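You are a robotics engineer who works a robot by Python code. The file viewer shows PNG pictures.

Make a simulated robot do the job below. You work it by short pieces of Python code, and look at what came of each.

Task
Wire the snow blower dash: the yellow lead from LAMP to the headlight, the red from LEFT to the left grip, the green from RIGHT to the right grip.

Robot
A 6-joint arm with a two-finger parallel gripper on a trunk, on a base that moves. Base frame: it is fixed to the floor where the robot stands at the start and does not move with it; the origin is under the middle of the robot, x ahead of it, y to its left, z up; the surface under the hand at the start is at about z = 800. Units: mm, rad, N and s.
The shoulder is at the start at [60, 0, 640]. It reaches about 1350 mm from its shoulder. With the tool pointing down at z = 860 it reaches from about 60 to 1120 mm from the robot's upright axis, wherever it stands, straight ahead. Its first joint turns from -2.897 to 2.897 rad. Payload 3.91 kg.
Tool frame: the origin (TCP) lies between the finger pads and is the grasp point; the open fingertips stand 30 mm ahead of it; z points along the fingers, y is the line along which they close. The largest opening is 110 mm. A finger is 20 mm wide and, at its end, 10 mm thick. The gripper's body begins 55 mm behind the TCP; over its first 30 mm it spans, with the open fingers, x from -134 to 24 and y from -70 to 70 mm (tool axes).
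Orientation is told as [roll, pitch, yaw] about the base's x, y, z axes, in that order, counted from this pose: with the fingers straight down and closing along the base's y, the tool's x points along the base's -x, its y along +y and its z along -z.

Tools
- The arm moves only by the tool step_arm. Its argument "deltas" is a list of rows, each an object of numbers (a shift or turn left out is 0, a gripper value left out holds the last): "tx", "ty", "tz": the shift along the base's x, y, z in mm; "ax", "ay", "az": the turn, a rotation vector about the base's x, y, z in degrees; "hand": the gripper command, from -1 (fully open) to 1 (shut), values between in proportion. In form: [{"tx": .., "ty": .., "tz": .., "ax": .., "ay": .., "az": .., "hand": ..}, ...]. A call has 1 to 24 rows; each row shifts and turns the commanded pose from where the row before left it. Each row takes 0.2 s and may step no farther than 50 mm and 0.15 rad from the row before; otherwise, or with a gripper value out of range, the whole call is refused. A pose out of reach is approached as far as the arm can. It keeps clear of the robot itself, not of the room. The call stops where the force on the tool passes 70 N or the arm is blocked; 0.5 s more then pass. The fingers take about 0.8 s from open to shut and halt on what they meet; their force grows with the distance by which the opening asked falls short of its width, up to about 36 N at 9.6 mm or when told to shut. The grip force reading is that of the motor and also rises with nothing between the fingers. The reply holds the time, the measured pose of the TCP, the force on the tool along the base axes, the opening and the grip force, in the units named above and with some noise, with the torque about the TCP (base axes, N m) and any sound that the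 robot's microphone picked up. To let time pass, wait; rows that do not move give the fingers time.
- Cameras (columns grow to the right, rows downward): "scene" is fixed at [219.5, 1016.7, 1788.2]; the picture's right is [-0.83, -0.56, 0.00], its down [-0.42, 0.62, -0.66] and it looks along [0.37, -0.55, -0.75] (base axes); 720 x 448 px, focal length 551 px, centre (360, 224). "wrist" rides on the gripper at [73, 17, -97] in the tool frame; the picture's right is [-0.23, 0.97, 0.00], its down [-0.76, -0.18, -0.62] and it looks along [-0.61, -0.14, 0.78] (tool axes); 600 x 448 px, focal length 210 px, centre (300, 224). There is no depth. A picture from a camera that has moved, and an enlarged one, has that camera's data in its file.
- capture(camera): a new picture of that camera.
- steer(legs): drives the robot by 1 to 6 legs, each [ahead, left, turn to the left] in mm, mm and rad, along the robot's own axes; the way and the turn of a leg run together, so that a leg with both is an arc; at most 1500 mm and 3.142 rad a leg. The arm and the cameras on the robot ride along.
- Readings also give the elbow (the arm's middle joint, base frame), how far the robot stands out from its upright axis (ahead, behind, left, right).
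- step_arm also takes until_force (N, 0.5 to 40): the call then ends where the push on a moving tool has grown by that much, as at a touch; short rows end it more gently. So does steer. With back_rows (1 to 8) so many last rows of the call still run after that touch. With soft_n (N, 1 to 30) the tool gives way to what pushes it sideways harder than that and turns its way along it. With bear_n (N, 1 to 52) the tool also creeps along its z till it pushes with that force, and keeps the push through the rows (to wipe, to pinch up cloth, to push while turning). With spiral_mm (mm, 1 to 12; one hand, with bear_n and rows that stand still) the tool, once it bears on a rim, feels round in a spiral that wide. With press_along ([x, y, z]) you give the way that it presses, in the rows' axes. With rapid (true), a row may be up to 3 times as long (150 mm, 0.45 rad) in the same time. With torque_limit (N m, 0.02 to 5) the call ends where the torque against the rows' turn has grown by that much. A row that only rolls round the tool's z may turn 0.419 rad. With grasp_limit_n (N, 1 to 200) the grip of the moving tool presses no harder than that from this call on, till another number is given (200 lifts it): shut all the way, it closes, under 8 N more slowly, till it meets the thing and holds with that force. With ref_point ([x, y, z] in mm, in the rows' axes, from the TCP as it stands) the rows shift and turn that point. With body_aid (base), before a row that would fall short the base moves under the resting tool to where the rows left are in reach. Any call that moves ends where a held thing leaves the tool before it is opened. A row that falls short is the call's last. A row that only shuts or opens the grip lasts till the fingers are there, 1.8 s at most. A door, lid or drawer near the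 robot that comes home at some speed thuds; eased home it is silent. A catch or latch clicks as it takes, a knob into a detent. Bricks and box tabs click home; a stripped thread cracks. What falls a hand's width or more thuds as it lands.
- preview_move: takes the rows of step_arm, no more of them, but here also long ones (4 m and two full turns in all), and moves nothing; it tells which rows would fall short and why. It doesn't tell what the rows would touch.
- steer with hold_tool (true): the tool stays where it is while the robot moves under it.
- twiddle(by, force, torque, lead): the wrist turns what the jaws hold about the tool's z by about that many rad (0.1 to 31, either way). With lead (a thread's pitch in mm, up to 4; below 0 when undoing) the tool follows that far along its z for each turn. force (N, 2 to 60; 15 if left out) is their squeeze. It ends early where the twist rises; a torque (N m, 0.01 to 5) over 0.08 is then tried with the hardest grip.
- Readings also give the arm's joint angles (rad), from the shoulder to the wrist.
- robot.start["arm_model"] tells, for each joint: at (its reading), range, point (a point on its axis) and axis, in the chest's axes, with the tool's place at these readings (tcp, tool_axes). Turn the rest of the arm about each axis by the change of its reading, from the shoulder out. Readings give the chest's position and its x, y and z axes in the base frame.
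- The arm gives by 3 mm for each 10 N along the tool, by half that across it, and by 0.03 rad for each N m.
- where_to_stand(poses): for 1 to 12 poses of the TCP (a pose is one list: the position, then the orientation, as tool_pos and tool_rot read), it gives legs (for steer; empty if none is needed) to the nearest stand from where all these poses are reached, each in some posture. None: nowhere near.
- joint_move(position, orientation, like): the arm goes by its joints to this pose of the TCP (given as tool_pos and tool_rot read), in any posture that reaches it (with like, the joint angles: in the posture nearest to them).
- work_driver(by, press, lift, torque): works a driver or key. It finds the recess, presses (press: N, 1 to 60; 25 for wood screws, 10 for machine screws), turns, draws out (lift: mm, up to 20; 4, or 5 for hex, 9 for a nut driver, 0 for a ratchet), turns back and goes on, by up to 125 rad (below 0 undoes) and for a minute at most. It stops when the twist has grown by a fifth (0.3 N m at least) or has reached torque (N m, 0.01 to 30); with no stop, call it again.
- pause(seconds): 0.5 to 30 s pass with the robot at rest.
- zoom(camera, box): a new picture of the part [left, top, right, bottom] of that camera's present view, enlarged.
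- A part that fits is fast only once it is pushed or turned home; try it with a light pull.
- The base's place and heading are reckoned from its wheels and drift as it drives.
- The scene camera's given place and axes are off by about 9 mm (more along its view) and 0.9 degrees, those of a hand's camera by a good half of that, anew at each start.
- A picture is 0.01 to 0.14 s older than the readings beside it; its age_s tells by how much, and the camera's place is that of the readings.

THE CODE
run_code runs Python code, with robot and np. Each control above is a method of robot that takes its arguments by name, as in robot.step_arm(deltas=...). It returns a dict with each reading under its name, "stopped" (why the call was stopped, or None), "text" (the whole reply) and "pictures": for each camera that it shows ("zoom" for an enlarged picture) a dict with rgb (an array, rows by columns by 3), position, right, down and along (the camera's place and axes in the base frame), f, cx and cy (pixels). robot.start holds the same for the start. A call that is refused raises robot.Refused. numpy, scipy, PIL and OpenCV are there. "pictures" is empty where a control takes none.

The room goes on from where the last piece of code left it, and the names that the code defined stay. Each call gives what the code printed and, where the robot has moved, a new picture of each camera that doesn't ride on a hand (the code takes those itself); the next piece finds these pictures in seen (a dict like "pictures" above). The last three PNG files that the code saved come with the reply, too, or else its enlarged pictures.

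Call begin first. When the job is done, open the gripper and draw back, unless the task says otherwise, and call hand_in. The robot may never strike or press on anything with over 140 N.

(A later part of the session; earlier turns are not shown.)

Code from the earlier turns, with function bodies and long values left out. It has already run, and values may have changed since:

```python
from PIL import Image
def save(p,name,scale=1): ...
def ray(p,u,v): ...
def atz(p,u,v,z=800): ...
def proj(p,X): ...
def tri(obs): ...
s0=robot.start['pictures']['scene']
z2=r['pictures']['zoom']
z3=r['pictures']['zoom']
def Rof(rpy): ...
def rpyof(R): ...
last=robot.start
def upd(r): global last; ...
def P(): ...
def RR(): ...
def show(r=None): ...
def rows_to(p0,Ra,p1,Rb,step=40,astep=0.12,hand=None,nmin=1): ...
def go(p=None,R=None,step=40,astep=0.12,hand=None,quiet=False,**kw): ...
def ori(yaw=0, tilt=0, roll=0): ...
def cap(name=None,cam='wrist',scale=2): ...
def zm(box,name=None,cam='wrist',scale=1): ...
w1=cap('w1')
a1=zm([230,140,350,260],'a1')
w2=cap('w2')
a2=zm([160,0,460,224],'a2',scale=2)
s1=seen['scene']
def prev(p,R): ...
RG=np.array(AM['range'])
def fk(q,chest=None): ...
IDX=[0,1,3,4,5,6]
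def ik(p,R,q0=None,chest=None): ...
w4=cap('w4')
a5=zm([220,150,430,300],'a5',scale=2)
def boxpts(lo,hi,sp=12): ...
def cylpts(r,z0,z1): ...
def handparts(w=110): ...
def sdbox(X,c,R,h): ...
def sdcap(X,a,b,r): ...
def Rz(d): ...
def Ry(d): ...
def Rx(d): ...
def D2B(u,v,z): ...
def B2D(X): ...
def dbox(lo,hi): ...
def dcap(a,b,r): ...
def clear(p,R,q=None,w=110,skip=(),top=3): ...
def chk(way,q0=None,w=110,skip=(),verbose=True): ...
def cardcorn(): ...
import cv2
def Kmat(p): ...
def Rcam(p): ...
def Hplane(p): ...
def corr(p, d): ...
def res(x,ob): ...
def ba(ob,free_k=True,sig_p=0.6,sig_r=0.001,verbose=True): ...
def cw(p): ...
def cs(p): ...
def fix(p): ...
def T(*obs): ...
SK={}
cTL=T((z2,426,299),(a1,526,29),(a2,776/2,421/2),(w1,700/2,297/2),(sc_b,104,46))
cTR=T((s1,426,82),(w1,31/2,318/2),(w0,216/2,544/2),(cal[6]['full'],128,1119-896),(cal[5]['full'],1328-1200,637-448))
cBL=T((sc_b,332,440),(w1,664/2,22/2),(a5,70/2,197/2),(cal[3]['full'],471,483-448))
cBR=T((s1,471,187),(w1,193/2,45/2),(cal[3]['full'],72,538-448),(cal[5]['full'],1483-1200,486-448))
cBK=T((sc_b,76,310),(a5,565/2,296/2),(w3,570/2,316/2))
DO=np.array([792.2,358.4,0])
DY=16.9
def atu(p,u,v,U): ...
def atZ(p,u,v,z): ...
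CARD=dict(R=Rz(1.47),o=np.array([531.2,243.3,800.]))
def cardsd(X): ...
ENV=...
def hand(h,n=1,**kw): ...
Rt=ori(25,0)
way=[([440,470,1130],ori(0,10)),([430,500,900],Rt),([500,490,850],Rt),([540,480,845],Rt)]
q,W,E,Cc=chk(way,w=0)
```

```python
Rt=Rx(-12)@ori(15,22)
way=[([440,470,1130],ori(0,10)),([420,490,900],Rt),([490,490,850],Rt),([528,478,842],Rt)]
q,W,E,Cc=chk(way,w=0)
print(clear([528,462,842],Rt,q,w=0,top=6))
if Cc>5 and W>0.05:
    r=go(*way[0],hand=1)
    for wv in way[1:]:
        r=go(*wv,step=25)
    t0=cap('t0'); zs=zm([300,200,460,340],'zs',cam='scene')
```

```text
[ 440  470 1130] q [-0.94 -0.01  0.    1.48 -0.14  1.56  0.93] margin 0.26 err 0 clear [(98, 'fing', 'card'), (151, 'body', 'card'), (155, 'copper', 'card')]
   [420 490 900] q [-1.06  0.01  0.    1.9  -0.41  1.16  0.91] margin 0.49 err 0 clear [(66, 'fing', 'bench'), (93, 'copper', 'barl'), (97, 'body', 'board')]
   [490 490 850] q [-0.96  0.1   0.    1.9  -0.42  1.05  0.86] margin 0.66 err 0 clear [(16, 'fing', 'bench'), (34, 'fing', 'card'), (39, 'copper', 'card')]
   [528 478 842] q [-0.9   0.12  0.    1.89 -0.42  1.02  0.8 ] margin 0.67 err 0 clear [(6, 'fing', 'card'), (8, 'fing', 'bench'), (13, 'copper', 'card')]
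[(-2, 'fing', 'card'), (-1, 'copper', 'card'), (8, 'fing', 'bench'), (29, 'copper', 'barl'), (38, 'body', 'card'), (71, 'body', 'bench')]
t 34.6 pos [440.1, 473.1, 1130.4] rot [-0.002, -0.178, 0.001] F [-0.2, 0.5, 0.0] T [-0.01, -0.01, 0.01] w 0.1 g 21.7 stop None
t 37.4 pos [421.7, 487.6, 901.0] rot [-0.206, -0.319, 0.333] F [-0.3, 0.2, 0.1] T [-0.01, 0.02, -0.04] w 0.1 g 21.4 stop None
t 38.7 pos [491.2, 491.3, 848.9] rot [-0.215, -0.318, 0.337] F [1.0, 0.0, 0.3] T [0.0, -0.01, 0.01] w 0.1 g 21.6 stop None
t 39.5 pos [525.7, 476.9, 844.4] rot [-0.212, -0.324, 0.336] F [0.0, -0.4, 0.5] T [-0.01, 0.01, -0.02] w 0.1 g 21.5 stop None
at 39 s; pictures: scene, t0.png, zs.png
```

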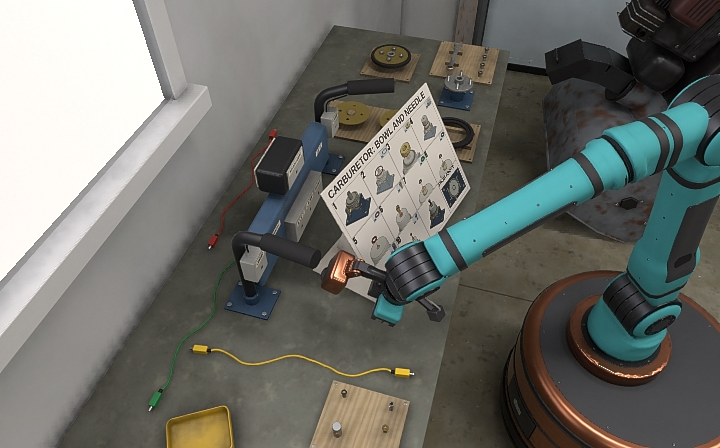

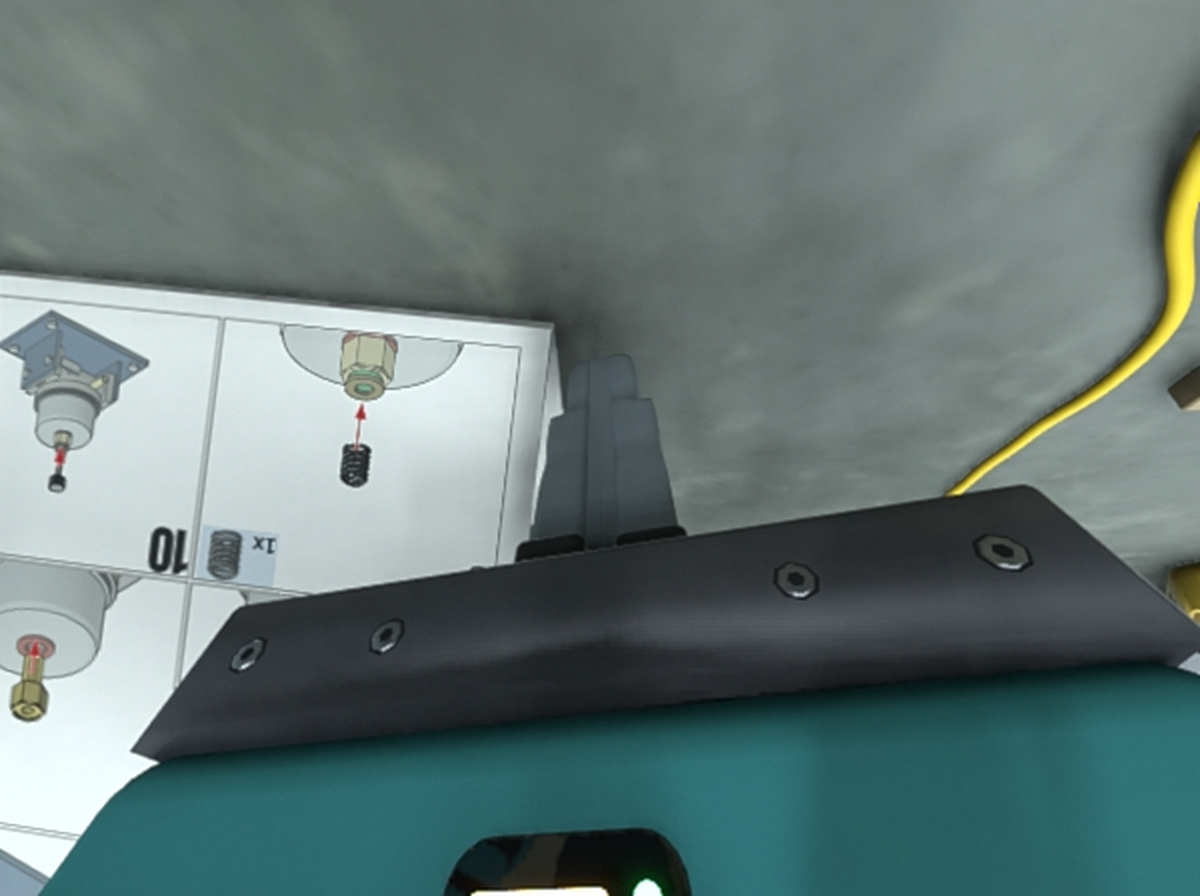

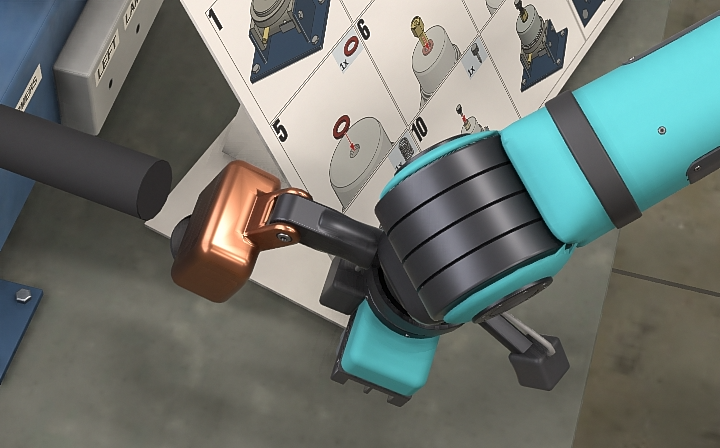

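```python
for k in range(7):
    r=upd(robot.step_arm(deltas=[dict(ty=-1.5)]*2,until_force=4)); st=r['stopped']
    r=upd(robot.pause(seconds=0.5)); show(r); 
    if st: print(st); break
t1=cap('t1'); zs=zm([300,200,460,340],'zs',cam='scene')
```

```text
t 40.7 pos [525.5, 475.4, 843.8] rot [-0.211, -0.326, 0.334] F [0.1, -0.8, 0.3] T [-0.01, -0.01, 0.01] w 0.1 g 22.0 stop None
t 42.0 pos [525.0, 472.6, 842.1] rot [-0.211, -0.326, 0.334] F [0.8, -0.6, -0.3] T [0.02, -0.03, -0.01] w 0.1 g 21.6 stop None
t 43.3 pos [526.1, 468.5, 842.9] rot [-0.211, -0.324, 0.334] F [-0.5, 1.4, -0.3] T [0.01, 0.04, -0.04] w 0.1 g 21.0 stop None
t 44.6 pos [527.0, 464.4, 842.5] rot [-0.211, -0.326, 0.334] F [0.2, 0.7, -0.5] T [-0.02, -0.02, -0.01] w 0.1 g 21.4 stop None
t 45.9 pos [525.4, 462.2, 844.0] rot [-0.211, -0.326, 0.334] F [0.9, 0.4, 0.1] T [0.04, -0.04, -0.01] w 0.1 g 21.4 stop None
t 47.4 pos [524.9, 460.4, 843.3] rot [-0.211, -0.326, 0.334] F [0.2, 1.5, 0.7] T [0.04, -0.03, -0.04] w 0.1 g 21.9 stop None
t 48.6 pos [525.7, 457.5, 843.7] rot [-0.211, -0.326, 0.334] F [0.1, 0.4, -0.3] T [0.0, 0.01, 0.0] w 0.1 g 21.4 stop None
at 49 s; pictures: scene, t1.png, zs.png
```

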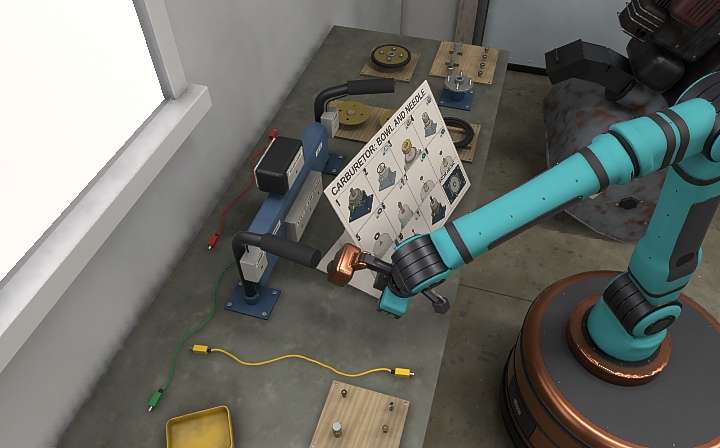

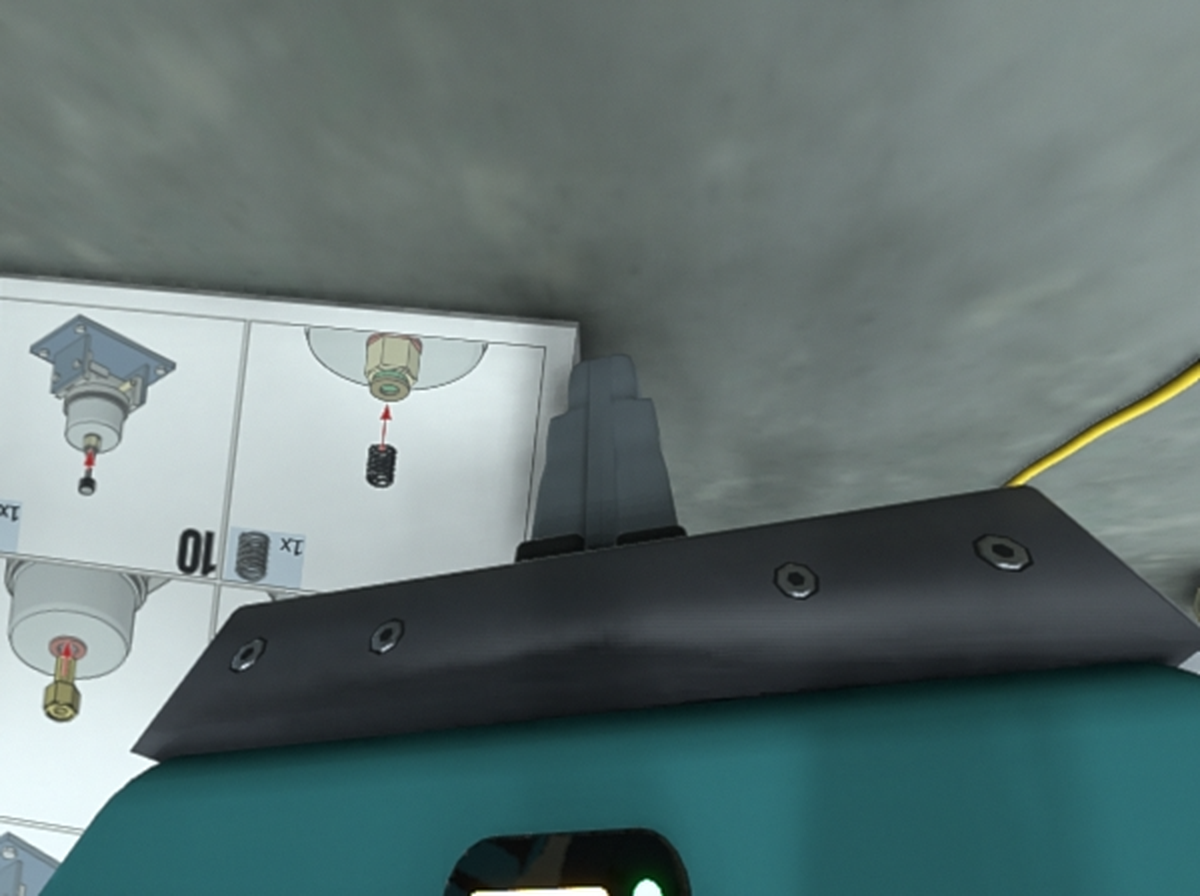

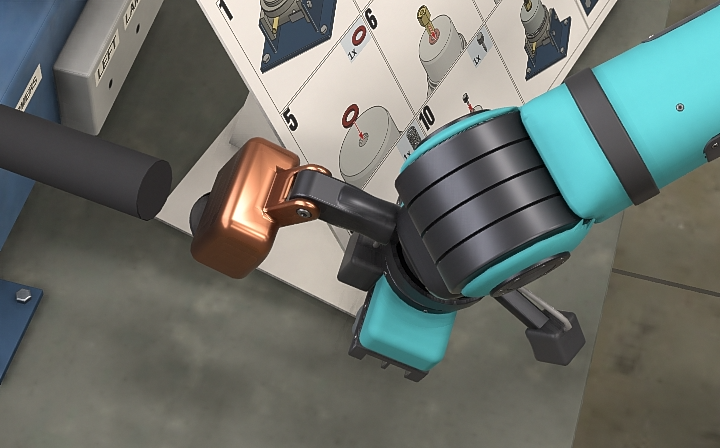

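```python
CARD0=dict(CARD); CARD=dict(R=CARD0['R'],o=CARD0['o']+[0,-11,0])
way=[([510,485,850],Rt),([420,490,900],Rt),([400,500,1150],ori(10,10)),([450,620,1250],ori(90,25))]
q,W,E,Cc=chk(way,w=0)
if W>0.03:
    for wv in way: r=go(*wv,step=30)
    v0=cap('v0')
```

```text
[510 485 850] q [-0.93  0.11  0.    1.88 -0.42  1.04  0.82] margin 0.67 err 0 clear [(13, 'fing', 'bench'), (14, 'fing', 'card'), (21, 'copper', 'card')]
   [420 490 900] q [-1.06  0.02  0.    1.9  -0.41  1.16  0.91] margin 0.67 err 0 clear [(26, 'fing', 'bench'), (41, 'fing', 'card'), (42, 'copper', 'barl')]
   [ 400  500 1150] q [-1.02 -0.    0.    1.44 -0.13  1.59  0.83] margin 0.42 err 0 clear [(79, 'copper', 'barl'), (133, 'copper', 'card'), (135, 'fing', 'bench')]
   [ 450  620 1250] q [-0.94  0.2   0.    1.04  0.25  1.55 -0.59] margin 0.44 err 0 clear [(187, 'fing', 'barl'), (220, 'copper', 'barl'), (233, 'body', 'barl')]
t 49.4 pos [509.9, 483.6, 850.9] rot [-0.219, -0.319, 0.337] F [0.2, 0.0, -0.9] T [-0.05, 0.01, 0.01] w 0.1 g 21.4 stop None
t 50.8 pos [421.3, 489.0, 900.5] rot [-0.207, -0.323, 0.334] F [0.3, 0.2, 0.4] T [0.01, 0.02, 0.03] w 0.1 g 21.9 stop None
t 53.1 pos [400.0, 499.8, 1149.6] rot [-0.003, -0.179, 0.172] F [0.0, -0.4, -0.2] T [0.0, -0.01, 0.04] w 0.1 g 21.6 stop None
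t 56.1 pos [450.1, 621.7, 1247.8] rot [-0.005, -0.432, 1.577] F [-1.2, 0.2, -0.6] T [0.04, 0.01, 0.0] w 0.1 g 21.2 stop None
at 56 s; pictures: scene, v0.png
```

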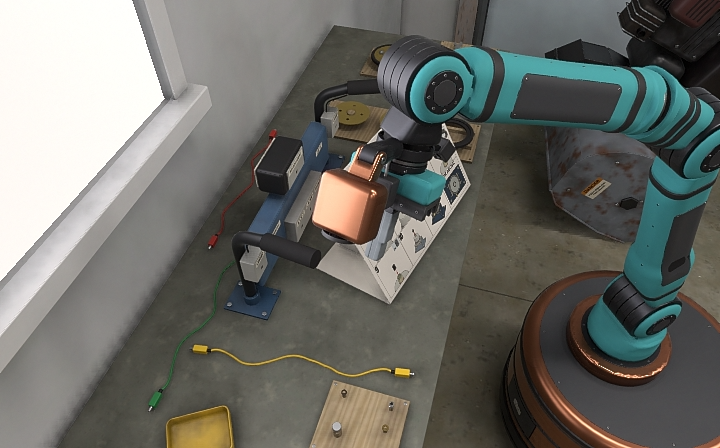

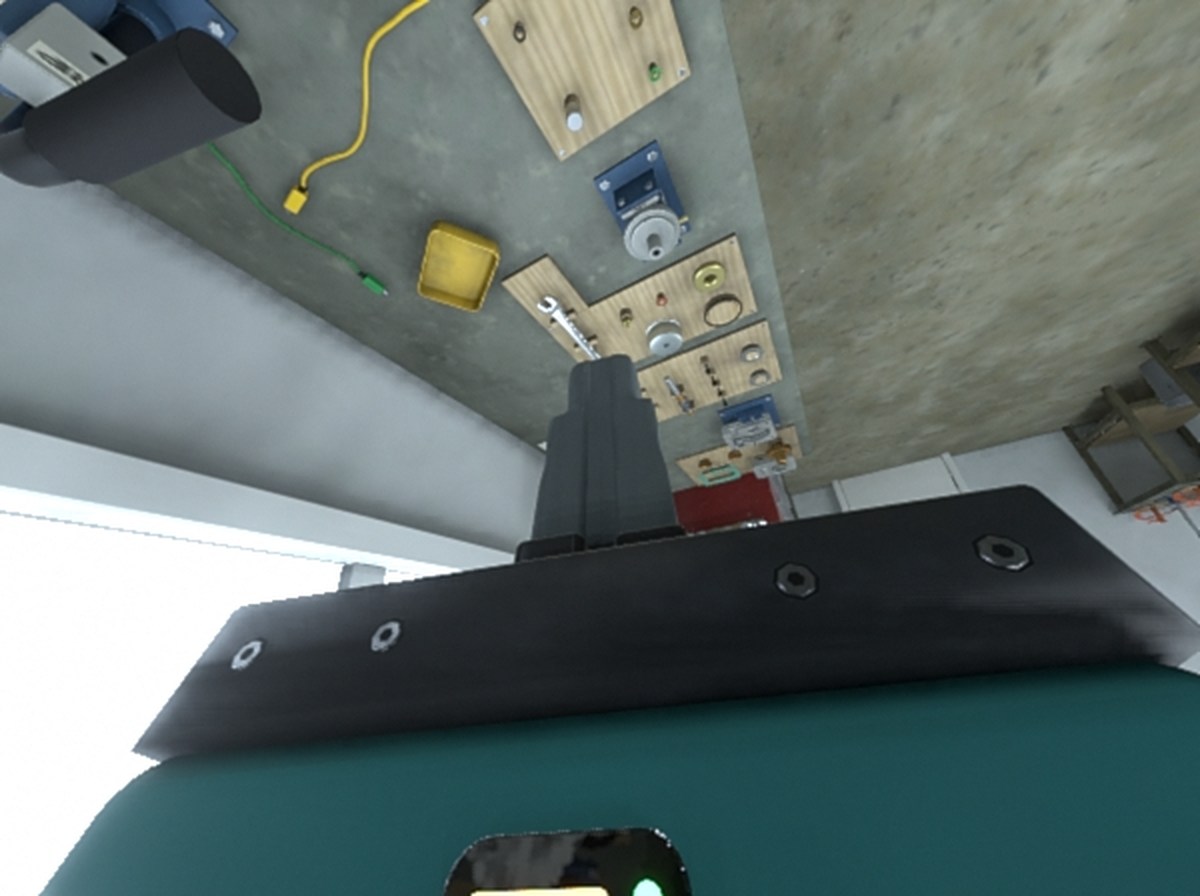

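```python
hand(-1,4)
v1=cap('v1')
from PIL import ImageDraw
def ortho(p,ur=(-450,320),vr=(-1000,1500),s=0.6,z=800):
    p=fix(p); U=np.arange(ur[1],ur[0],-1/s);V=np.arange(vr[1],vr[0],-1/s)
    VV,UU=np.meshgrid(V,U); X=np.stack([UU,VV,np.full_like(UU,z)],-1)@Rz(DY).T+DO
    Y=(X-p['position'])@Rcam(p).T
    mx=np.where(Y[...,2]>1,Y[...,0]/Y[...,2]*p['f']+p['cx']-.5,-1e4).astype(np.float32);my=np.where(Y[...,2]>1,Y[...,1]/Y[...,2]*p['f']+p['cy']-.5,-1e4).astype(np.float32)
    im=Image.fromarray(cv2.remap(np.asarray(p['rgb']),mx,my,cv2.INTER_CUBIC)); d=ImageDraw.Draw(im)
    for u in range(int(np.ceil(ur[0]/100))*100,ur[1],100):
        d.line([(0,(ur[1]-u)*s),(8,(ur[1]-u)*s)],fill=(255,255,0)); d.text((10,(ur[1]-u)*s-5),str(u),fill=(255,255,0))
        for v in range(int(np.ceil(vr[0]/100))*100,vr[1],100):
            x,y=(vr[1]-v)*s,(ur[1]-u)*s; d.ellipse([x-1,y-1,x+1,y+1],fill=(255,0,255))
    for v in range(int(np.ceil(vr[0]/100))*100,vr[1],100): d.text(((vr[1]-v)*s-8,2),str(v),fill=(255,255,0))
    return np.array(im)
Image.fromarray(np.vstack([ortho(p) for p in (s1,v1,w1)])).save('map.png')
```

```text
t 57.6 pos [450.4, 622.0, 1248.1] rot [-0.001, -0.429, 1.574] F [0.0, -0.4, -0.6] T [-0.01, -0.01, 0.0] w 110.2 g 0.1 stop None
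at 58 s; pictures: scene, v1.png, map.png
```

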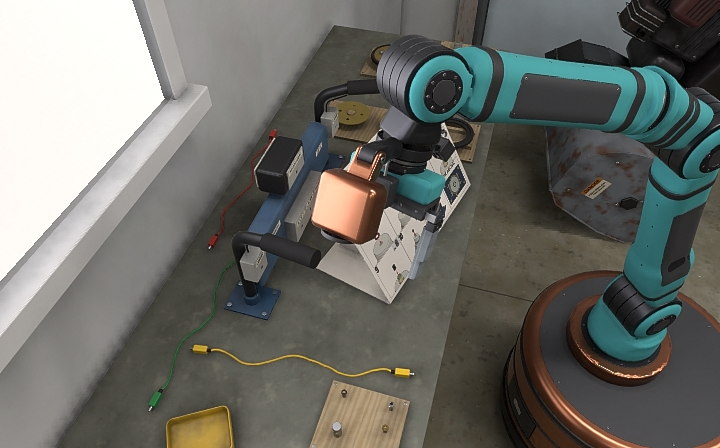

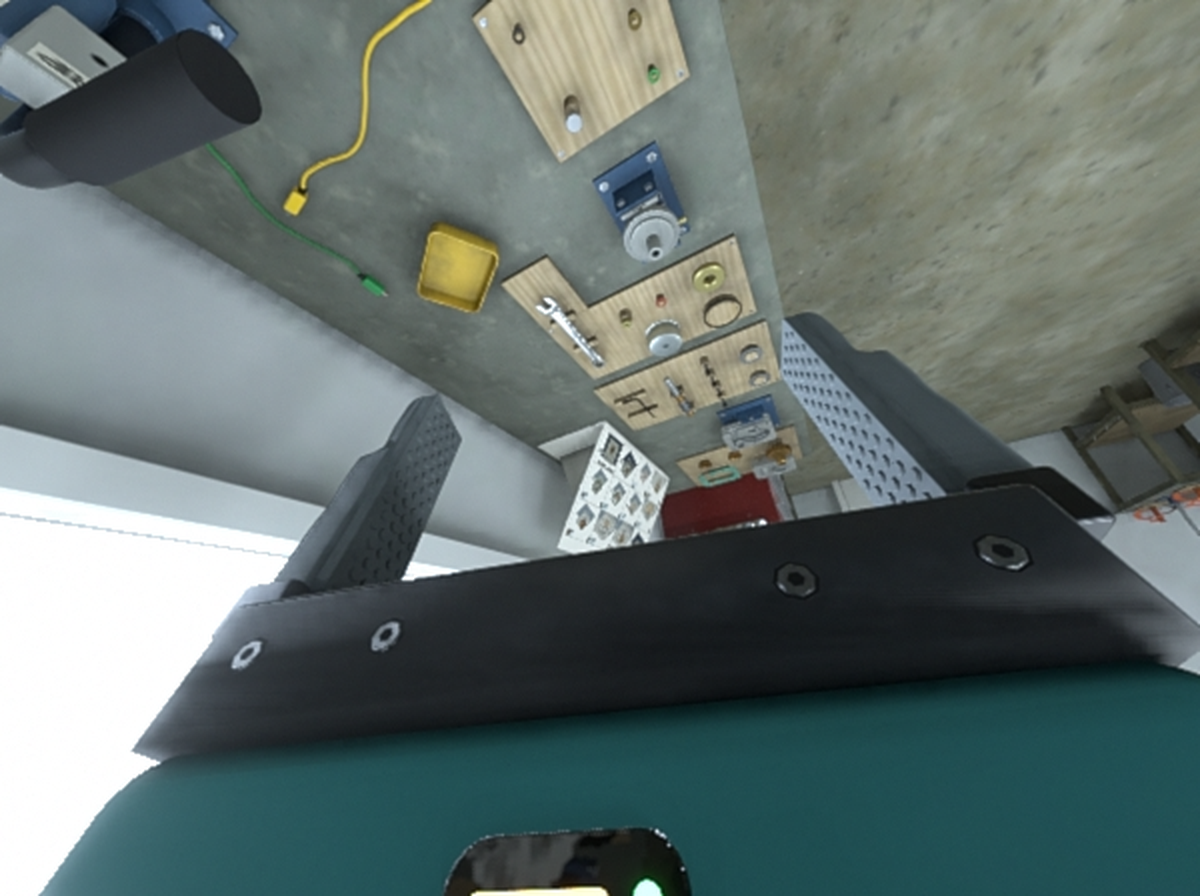

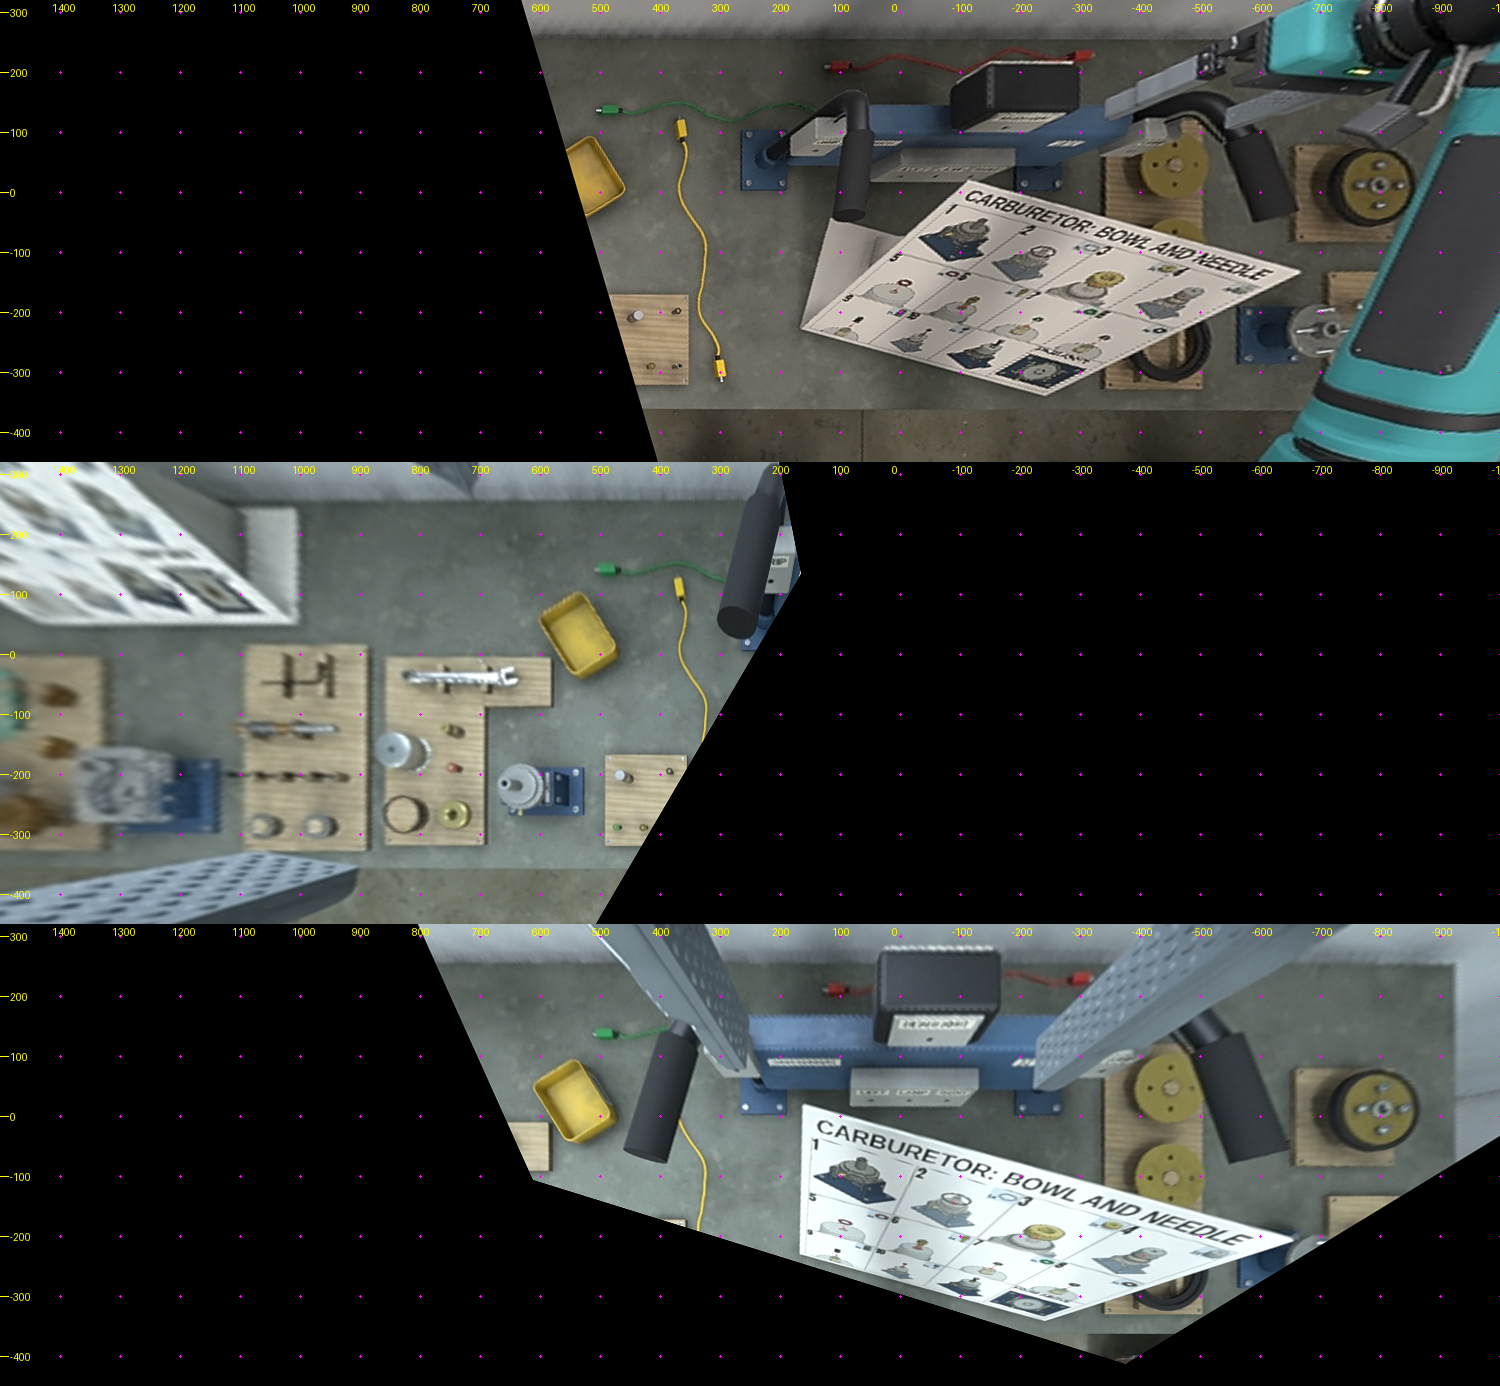

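```python
ENV['bench']=dbox([-362,-915,740],[300,1500,800]); ENV['wall']=dbox([258,-1500,0],[400,1500,2500])
ENV['pull']=dbox([-330,-505,800],[120,-337,812]); ENV['pull2']=dbox([-320,-490,800],[100,-350,850])
def chest_at(u,v,hd):
    b=D2B(u,v,0); R=Rz(DY+hd); return (b+R@[64,1.5,638.5],R)
def cardpose(u,v,h,z=800):
    # u,v: centre of the base plate; h: heading in the dash frame
    R=Rz(DY+h); return dict(R=R,o=D2B(u,v,z)-R@[95.5,0,0])
def cardgrasp(cp,beta,flip,s=0,depth=8):
    up=np.array([0.5,0,0.866]); n=np.array([0.866,0,-0.5]); e=np.array([0,1.,0])
    z=-up*np.cos(np.radians(beta))-e*np.sin(np.radians(beta)); y=n*flip; x=np.cross(y,z)
    p=np.array([152.5,s,262.])-up*depth
    return cp['o']+cp['R']@p, cp['R']@np.c_[x,y,z]
def ikany(p,R,chest):
    d=chest[1].T@(np.array(p)-chest[0]); best=None
    for q6 in(-2,0,2):
        for q4 in (-1,0,1):
            q,e,m=ik(p,R,[-np.arctan2(d[1],d[0]),0,0,1.6,q4,1.3,q6],chest)
            q[[4,6]]=(q[[4,6]]+np.pi)%(2*np.pi)-np.pi
            m=round(float(np.minimum(q-RG[:,0],RG[:,1]-q)[IDX].min()),2)
            if e<1 and q[5]>0 and q[3]>0 and (best is None or m>best[1]): best=(q,m)
        if best: break
    return best
print(B2D(CARD['o']+CARD['R']@[95.5,0,0]),B2D([0,0,0]))
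cps=[CARD,cardpose(-280,-40,30),cardpose(-215,-240,90)]
for base in [(-862,-113,-17),(-700,-113,0),(-700,100,0),(-700,250,-20)]:
    ch=chest_at(*base)
    for beta in (0,30,45,-30):
        for flip in (1,-1):
            o=[ikany(*cardgrasp(cp,beta,flip),ch) for cp in cps]
            print(base,beta,flip,[None if a is None else (a[0][[4,5,6]].round(2).tolist(),a[1]) for a in o])
```

```text
[-194.33  -70.19  800.  ] [-862.18 -112.63    0.  ]
(-862, -113, -17) 0 1 [([0.16, 2.05, 1.91], -0.05), ([-0.15, 2.01, 1.27], -0.01), ([-0.52, 1.54, 0.11], 0.47)]
(-862, -113, -17) 0 -1 [([0.16, 2.05, -1.24], -0.05), ([-0.15, 2.01, -1.87], -0.01), ([-0.52, 1.54, -3.03], -0.03)]
(-862, -113, -17) 30 1 [([-0.34, 2.17, 1.75], -0.17), ([-0.61, 1.85, 1.25], 0.15), ([-0.6, 0.98, 0.15], 0.69)]
(-862, -113, -17) 30 -1 [([-0.34, 2.17, -1.39], -0.17), ([-0.61, 1.85, -1.89], 0.15), ([-0.6, 0.98, -3.0], 0.01)]
(-862, -113, -17) 45 1 [([-0.6, 2.19, 1.66], -0.19), ([-0.84, 1.77, 1.28], 0.23), ([-0.66, 0.67, 0.19], 0.58)]
(-862, -113, -17) 45 -1 [([-0.6, 2.19, -1.48], -0.19), ([-0.84, 1.77, -1.87], 0.23), ([-0.66, 0.67, -2.96], 0.05)]
(-862, -113, -17) -30 1 [([0.63, 1.86, 1.95], 0.15), ([0.34, 2.12, 1.38], -0.12), ([-0.47, 2.03, 0.1], -0.02)]
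(-862, -113, -17) -30 -1 [([0.63, 1.86, -1.2], 0.15), ([0.34, 2.12, -1.76], -0.12), ([-0.47, 2.03, -3.04], -0.04)]
(-700, -113, 0) 0 1 [([0.15, 1.99, 1.87], 0.02), ([-0.12, 2.0, 1.32], 0.01), ([-0.52, 1.55, 0.09], 0.46)]
(-700, -113, 0) 0 -1 [([0.15, 1.99, -1.27], 0.02), ([-0.12, 2.0, -1.82], 0.01), ([-0.52, 1.55, -3.05], -0.05)]
(-700, -113, 0) 30 1 [([-0.32, 2.1, 1.8], -0.1), ([-0.57, 1.9, 1.34], 0.11), ([-0.56, 1.03, 0.08], 0.48)]
(-700, -113, 0) 30 -1 [([-0.32, 2.1, -1.34], -0.1), ([-0.57, 1.9, -1.8], 0.11), ([-0.56, 1.03, -3.07], -0.06)]
(-700, -113, 0) 45 1 [([-0.56, 2.14, 1.74], -0.13), ([-0.79, 1.86, 1.36], 0.15), ([-0.56, 0.73, 0.04], 0.38)]
(-700, -113, 0) 45 -1 [([-0.56, 2.14, -1.4], -0.13), ([-0.79, 1.86, -1.78], 0.15), ([-0.56, 0.73, -3.1], -0.1)]
(-700, -113, 0) -30 1 [([0.6, 1.85, 1.87], 0.15), ([0.33, 2.09, 1.36], -0.08), ([-0.48, 2.0, 0.1], 0.01)]
(-700, -113, 0) -30 -1 [([0.6, 1.85, -1.28], 0.15), ([0.33, 2.09, -1.78], -0.08), ([-0.48, 2.0, -3.04], -0.04)]
(-700, 100, 0) 0 1 [([-0.04, 2.02, 1.49], -0.01), ([-0.33, 1.9, 0.88], 0.1), ([-0.5, 1.31, -0.32], 0.69)]
(-700, 100, 0) 0 -1 [([-0.04, 2.02, -1.65], -0.01), ([-0.33, 1.9, -2.26], 0.1), ([-0.5, 1.31, 2.82], 0.18)]
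(-700, 100, 0) 30 1 [([-0.52, 1.96, 1.45], 0.04), ([-0.7, 1.64, 0.96], 0.36), ([-0.16, 0.78, -0.62], 0.54)]
(-700, 100, 0) 30 -1 [([-0.52, 1.96, -1.69], 0.04), ([-0.7, 1.64, -2.18], 0.36), ([-0.16, 0.78, 2.52], 0.48)]
(-700, 100, 0) 45 1 [([-0.75, 1.93, 1.44], 0.08), ([-0.91, 1.53, 1.04], 0.48), ([0.28, 0.57, -1.04], 0.46)]
(-700, 100, 0) 45 -1 [([-0.75, 1.93, -1.7], 0.08), ([-0.91, 1.53, -2.1], 0.48), ([0.28, 0.57, 2.1], 0.46)]
(-700, 100, 0) -30 1 [([0.44, 2.03, 1.56], -0.02), ([0.04, 2.16, 0.91], -0.16), ([-0.64, 1.79, -0.24], 0.22)]
(-700, 100, 0) -30 -1 [([0.44, 2.03, -1.58], -0.02), ([0.04, 2.16, -2.23], -0.16), ([-0.64, 1.79, 2.9], 0.1)]
(-700, 250, -20) 0 1 [([-0.14, 2.02, 1.3], -0.01), ([-0.41, 1.81, 0.65], 0.19), ([-0.45, 1.19, -0.52], 0.8)]
(-700, 250, -20) 0 -1 [([-0.14, 2.02, -1.85], -0.01), ([-0.41, 1.81, -2.49], 0.19), ([-0.45, 1.19, 2.62], 0.39)]
(-700, 250, -20) 30 1 [([-0.6, 1.87, 1.27], 0.14), ([-0.73, 1.45, 0.75], 0.56), ([0.07, 0.73, -0.97], 0.65)]
(-700, 250, -20) 30 -1 [([-0.6, 1.87, -1.87], 0.14), ([-0.73, 1.45, -2.39], 0.56), ([0.07, 0.73, 2.18], 0.65)]
(-700, 250, -20) 45 1 [([-0.83, 1.79, 1.29], 0.21), ([-0.93, 1.28, 0.85], 0.53), ([0.58, 0.62, -1.44], 0.58)]
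(-700, 250, -20) 45 -1 [([-0.83, 1.79, -1.85], 0.21), ([-0.93, 1.28, -2.29], 0.53), ([0.58, 0.62, 1.7], 0.58)]
(-700, 250, -20) -30 1 [([0.35, 2.12, 1.41], -0.11), ([-0.13, 2.16, 0.67], -0.15), ([-0.69, 1.68, -0.4], 0.33)]
(-700, 250, -20) -30 -1 [([0.35, 2.12, -1.73], -0.11), ([-0.13, 2.16, -2.47], -0.15), ([-0.69, 1.68, 2.74], 0.26)]
at 58 s; pictures: none, as the robot has not moved
```

```python
print('blower',[atZ(s0,*uv,0) for uv in [(560,205),(630,240)]],[atZ(s0,*uv,400) for uv in [(545,110),(640,130),(600,45)]])
way=[([450,150,1300],ori(17,15))]
q,W,E,Cc=chk(way)
r=go(*way[0])
v2=cap('v2')
r=upd(robot.steer(legs=[[50,394,0]])); print(r['text'])
v3=cap('v3')
```

```text
blower [array([ -720.42, -1088.5 ,     0.  ]), array([-1014.16,  -961.25,     0.  ])] [array([ -551.56, -1204.93,   400.  ]), array([ -920.95, -1175.91,   400.  ]), array([ -764.17, -1792.65,   400.  ])]
   [ 450  150 1300] q [-0.38 -0.26  0.    1.4  -0.02  1.75  0.08] margin 0.26 err 0 clear [(175, 'fing', 'barl'), (242, 'body', 'barl'), (267, 'fing', 'card')]
t 61.3 pos [448.6, 147.9, 1299.9] rot [-0.002, -0.267, 0.297] F [-0.4, -0.6, 0.2] T [-0.05, -0.01, -0.02] w 110.2 g 0.1 stop None
time_s: 63.6
tool_pos: [499.7, 547.4, 1300.4]
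tool_rot: [-0.001, -0.264, 0.294]
contact_force: [0.4, 0.5, 0.5]
wrist_torque: [-0.01, 0.0, 0.0]
gripper_width: 110.2
grip_force: 0.1
joint angles: [-0.374, -0.271, 0.0, 1.398, -0.021, 1.747, 0.07]
elbow: [3.0, 359.1, 1220.0]
robot x, y, heading: [48.5, 401.2, -0.002]
stands out: [573.0, 305.0, 305.0, 305.0]
chest position: [111.2, 400.3, 639.4]
chest axes: [[1.0, -0.0038, -0.0017], [0.0037, 1.0, -0.0016], [0.0017, 0.0016, 1.0]]
at 64 s; pictures: scene, v2.png, v3.png
```

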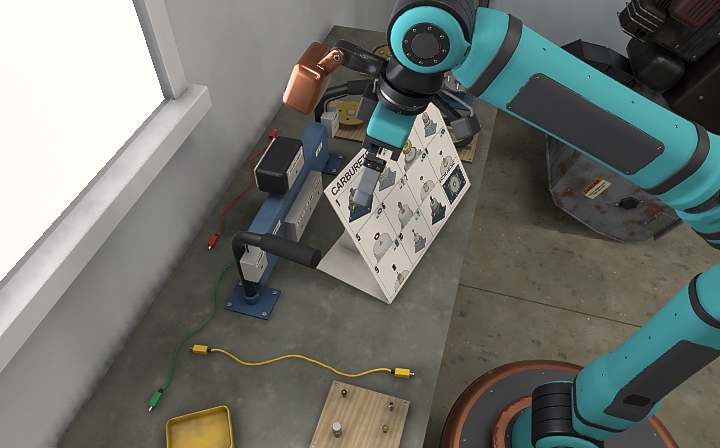

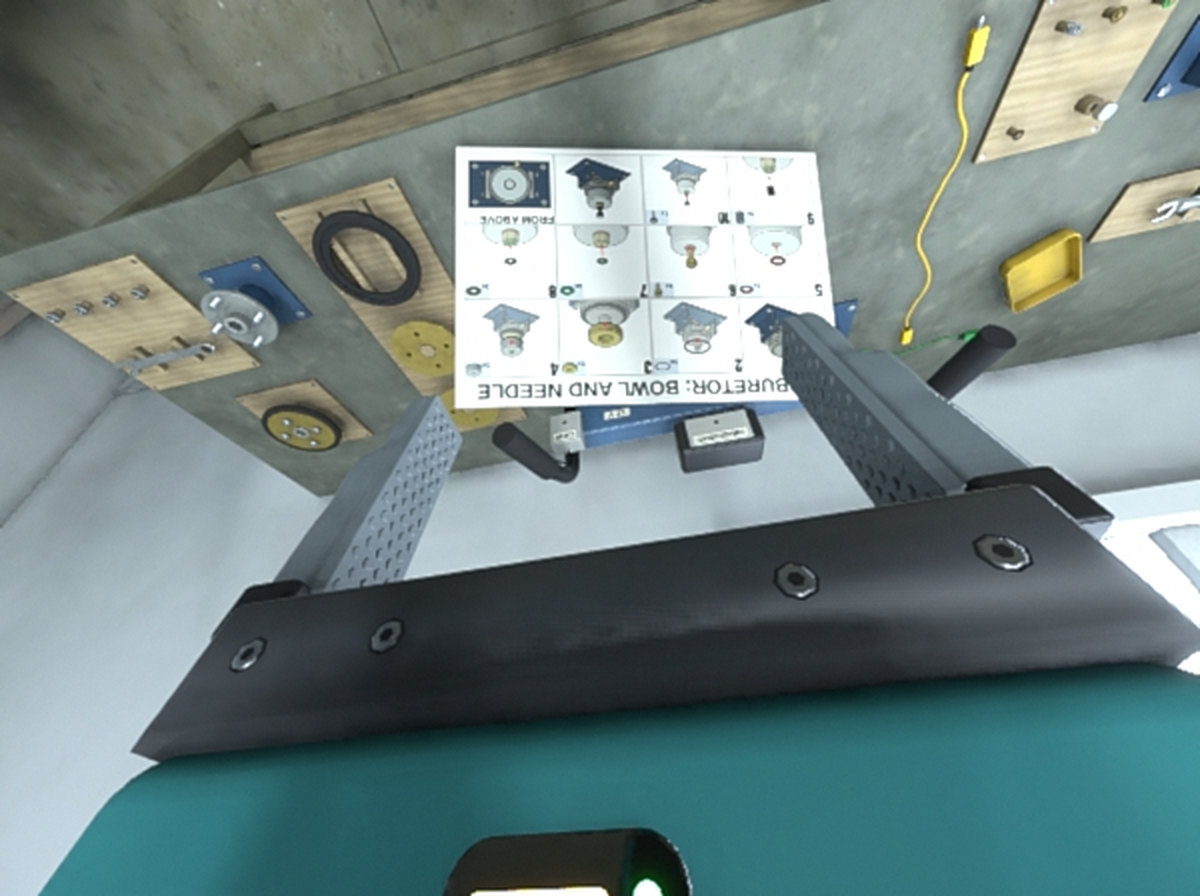

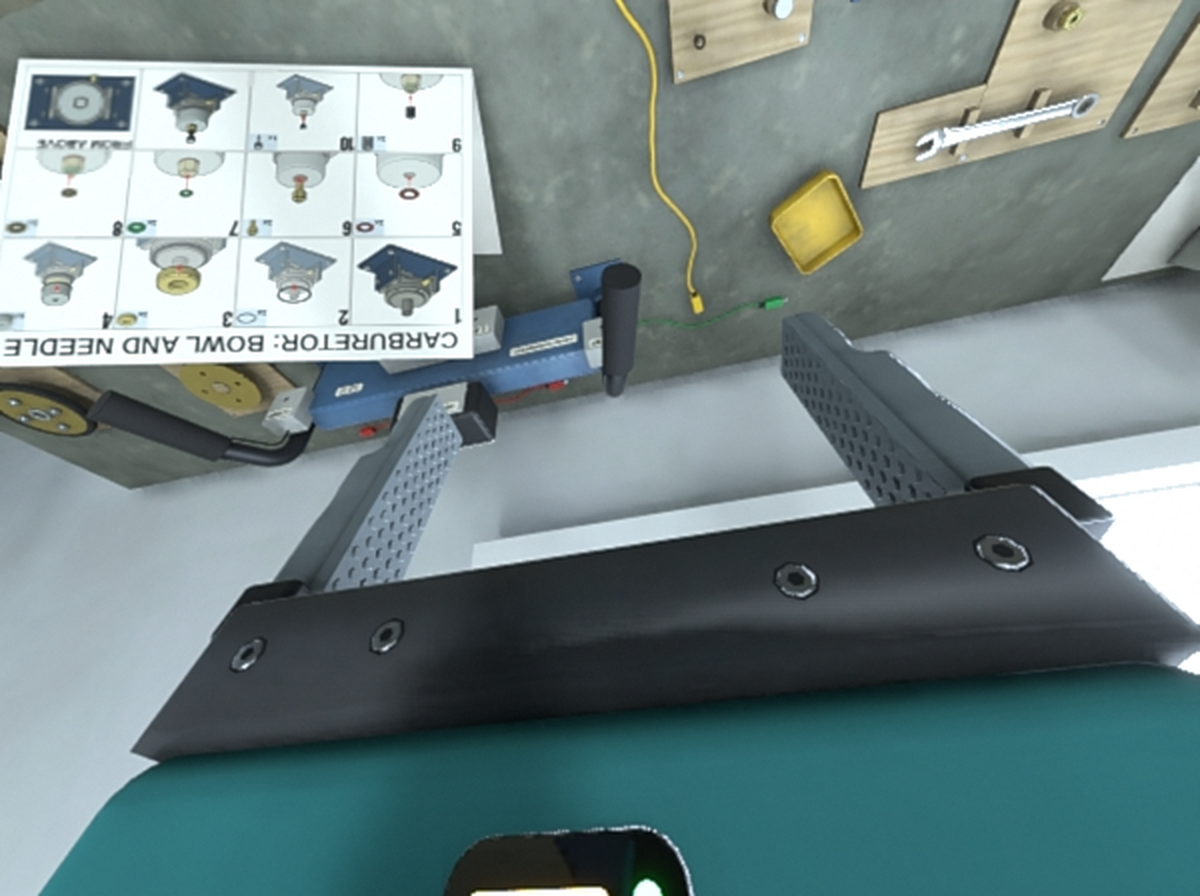

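```python
DO0=DO.copy(); DY0=DY
def isscene(p): return abs(p['position'][2]-1788.2)<0.2 and abs(p['position'][1]-1016.7)<0.2
def dc(p):
    if p.get('D'): return p
    o,y=(DO0,DY0) if isscene(p) else (DO,DY)
    q=dict(fix(p)); R=Rz(y); q['position']=(q['position']-o)@R
    for k in('right','down','along'): q[k]=q[k]@R
    q['D']=True; q['raw']=p; return q
def PD(): return B2D(P())
def RD(): return Rz(DY).T@RR()
def W2(p,R): return D2B(*p),Rz(DY)@R
def showD():
    R=RD(); print('D pos',PD().round(1),'rpy',np.degrees(rpyof(R)).round(1),'F',(np.array(last['contact_force'])@Rz(DY)).round(1),'T',(np.array(last['wrist_torque'])@Rz(DY)).round(2),'w',last['gripper_width'],'g',last['grip_force'],'stop',last['stopped'],[l for l in last['text'].split('\n') if any(s in l for s in('sound','reach','heard','click','thud'))])
def gd(p=None,R=None,**kw):
    r=go(*W2(PD() if p is None else p,RD() if R is None else R),quiet=True,**kw); showD(); return r
def chkd(way,**kw): return chk([W2(p,R) for p,R in way],**kw)
def zat(X,half=25,name=None,cam='wrist',ref=None,scale=1):
    ref=ref or dc(cap(cam=cam)); u,v=proj(ref,X); Wd,Hd=(600,448) if cam=='wrist' else (720,448)
    hw=half;hh=half*Hd/Wd; u=np.clip(u,hw,Wd-hw);v=np.clip(v,hh,Hd-hh)
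    return dc(zm([u-hw,v-hh,u+hw,v+hh],name,cam=cam,scale=scale))
HOLE=dict(HEAD=[22,0,978.7],LAMP=[0,0,867.3],LEFT=[0,55,867.3],RIGHT=[0,-55,867.3],GL=[12.5,228.5,930],GR=[12.5,-228.5,930])
def blob(z,X,win=10):
    u,v=proj(z,X); sc=z['f']/((np.array(X)-z['position'])@z['along']); r=int(win*sc)
    g=cv2.GaussianBlur(cv2.cvtColor(np.asarray(z['rgb']),cv2.COLOR_RGB2GRAY),(0,0),1).astype(float)
    x0,y0=max(0,int(u)-r),max(0,int(v)-r); s=g[y0:int(v)+r+1,x0:int(u)+r+1]
    if s.size==0: return None
    th=(np.median(s)+s.min())/2; n,lab,st,ce=cv2.connectedComponentsWithStats((s<th).astype(np.uint8))
    best=None
    for i in range(1,n):
        x,y,w,h,a=st[i]
        if x==0 or y==0 or x+w==s.shape[1] or y+h==s.shape[0] or a<3*sc*sc: continue
        d=np.hypot(ce[i][0]+x0+.5-u,ce[i][1]+y0+.5-v)
        if best is None or d<best[0]: best=(d,ce[i][0]+x0+.5,ce[i][1]+y0+.5,2*np.sqrt(a/np.pi)/sc)
    return None if best is None else best[1:]
def montage(ps,name,cols=3,sc=1):
    ims=[np.asarray(p['rgb'] if isinstance(p,dict) else p) for p in ps]; h=max(i.shape[0] for i in ims);w=max(i.shape[1] for i in ims)
    ims=[np.pad(i,((0,h-i.shape[0]),(0,w-i.shape[1]),(0,0))) for i in ims]
    while len(ims)%cols: ims.append(np.zeros_like(ims[0]))
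    im=Image.fromarray(np.vstack([np.hstack(ims[i:i+cols]) for i in range(0,len(ims),cols)]))
    if sc!=1: im=im.resize((int(im.width*sc),int(im.height*sc)),Image.LANCZOS)
    im.save(name+'.png')
def mark(z,pts,col=(255,0,255)):
    im=np.array(z['rgb']).copy()
    for X in pts:
        u,v=proj(z,X) if len(X)==3 else X
        if abs(u)<5000 and abs(v)<5000: cv2.drawMarker(im,(int(u),int(v)),col,cv2.MARKER_CROSS,11,1)
    return im
print(B2D([48.5,401.2,0]))
way=[([-150,130,1180],ori(-15,12))]
chkd(way); gd(*way[0]); upd(robot.pause(seconds=0.5))
f=dc(cap('f')); reg=[];ims=[]
for k,X in HOLE.items():
    z=zat(X,30,ref=f); b=blob(z,X,12); print(k,b)
    ims.append(mark(z,[X])); reg.append((k,z,b))
montage(ims,'m')
```

```text
[-699.14  257.15    0.  ]
   [ 611.  439. 1180.] q [-0.09 -0.19  0.    1.57 -0.01  1.55  0.05] margin 0.29 err 0 clear [(101, 'fing', 'card'), (105, 'fing', 'barl'), (178, 'body', 'barl')]
D pos [-150.7  128.6 1180.6] rpy [ -0.1 -11.9 -14.8] F [0.3 0.5 0. ] T [-0.01 -0.01 -0.06] w 110.2 g 0.2 stop None []
HEAD (np.float64(323.36813186813185), np.float64(208.19230769230768), np.float64(5.075134643491328))
LAMP None
LEFT None
RIGHT None
GL (np.float64(333.0610687022901), np.float64(201.99745547073792), np.float64(5.350651397893497))
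GR None
at 66 s; pictures: scene, f.png, m.png
```

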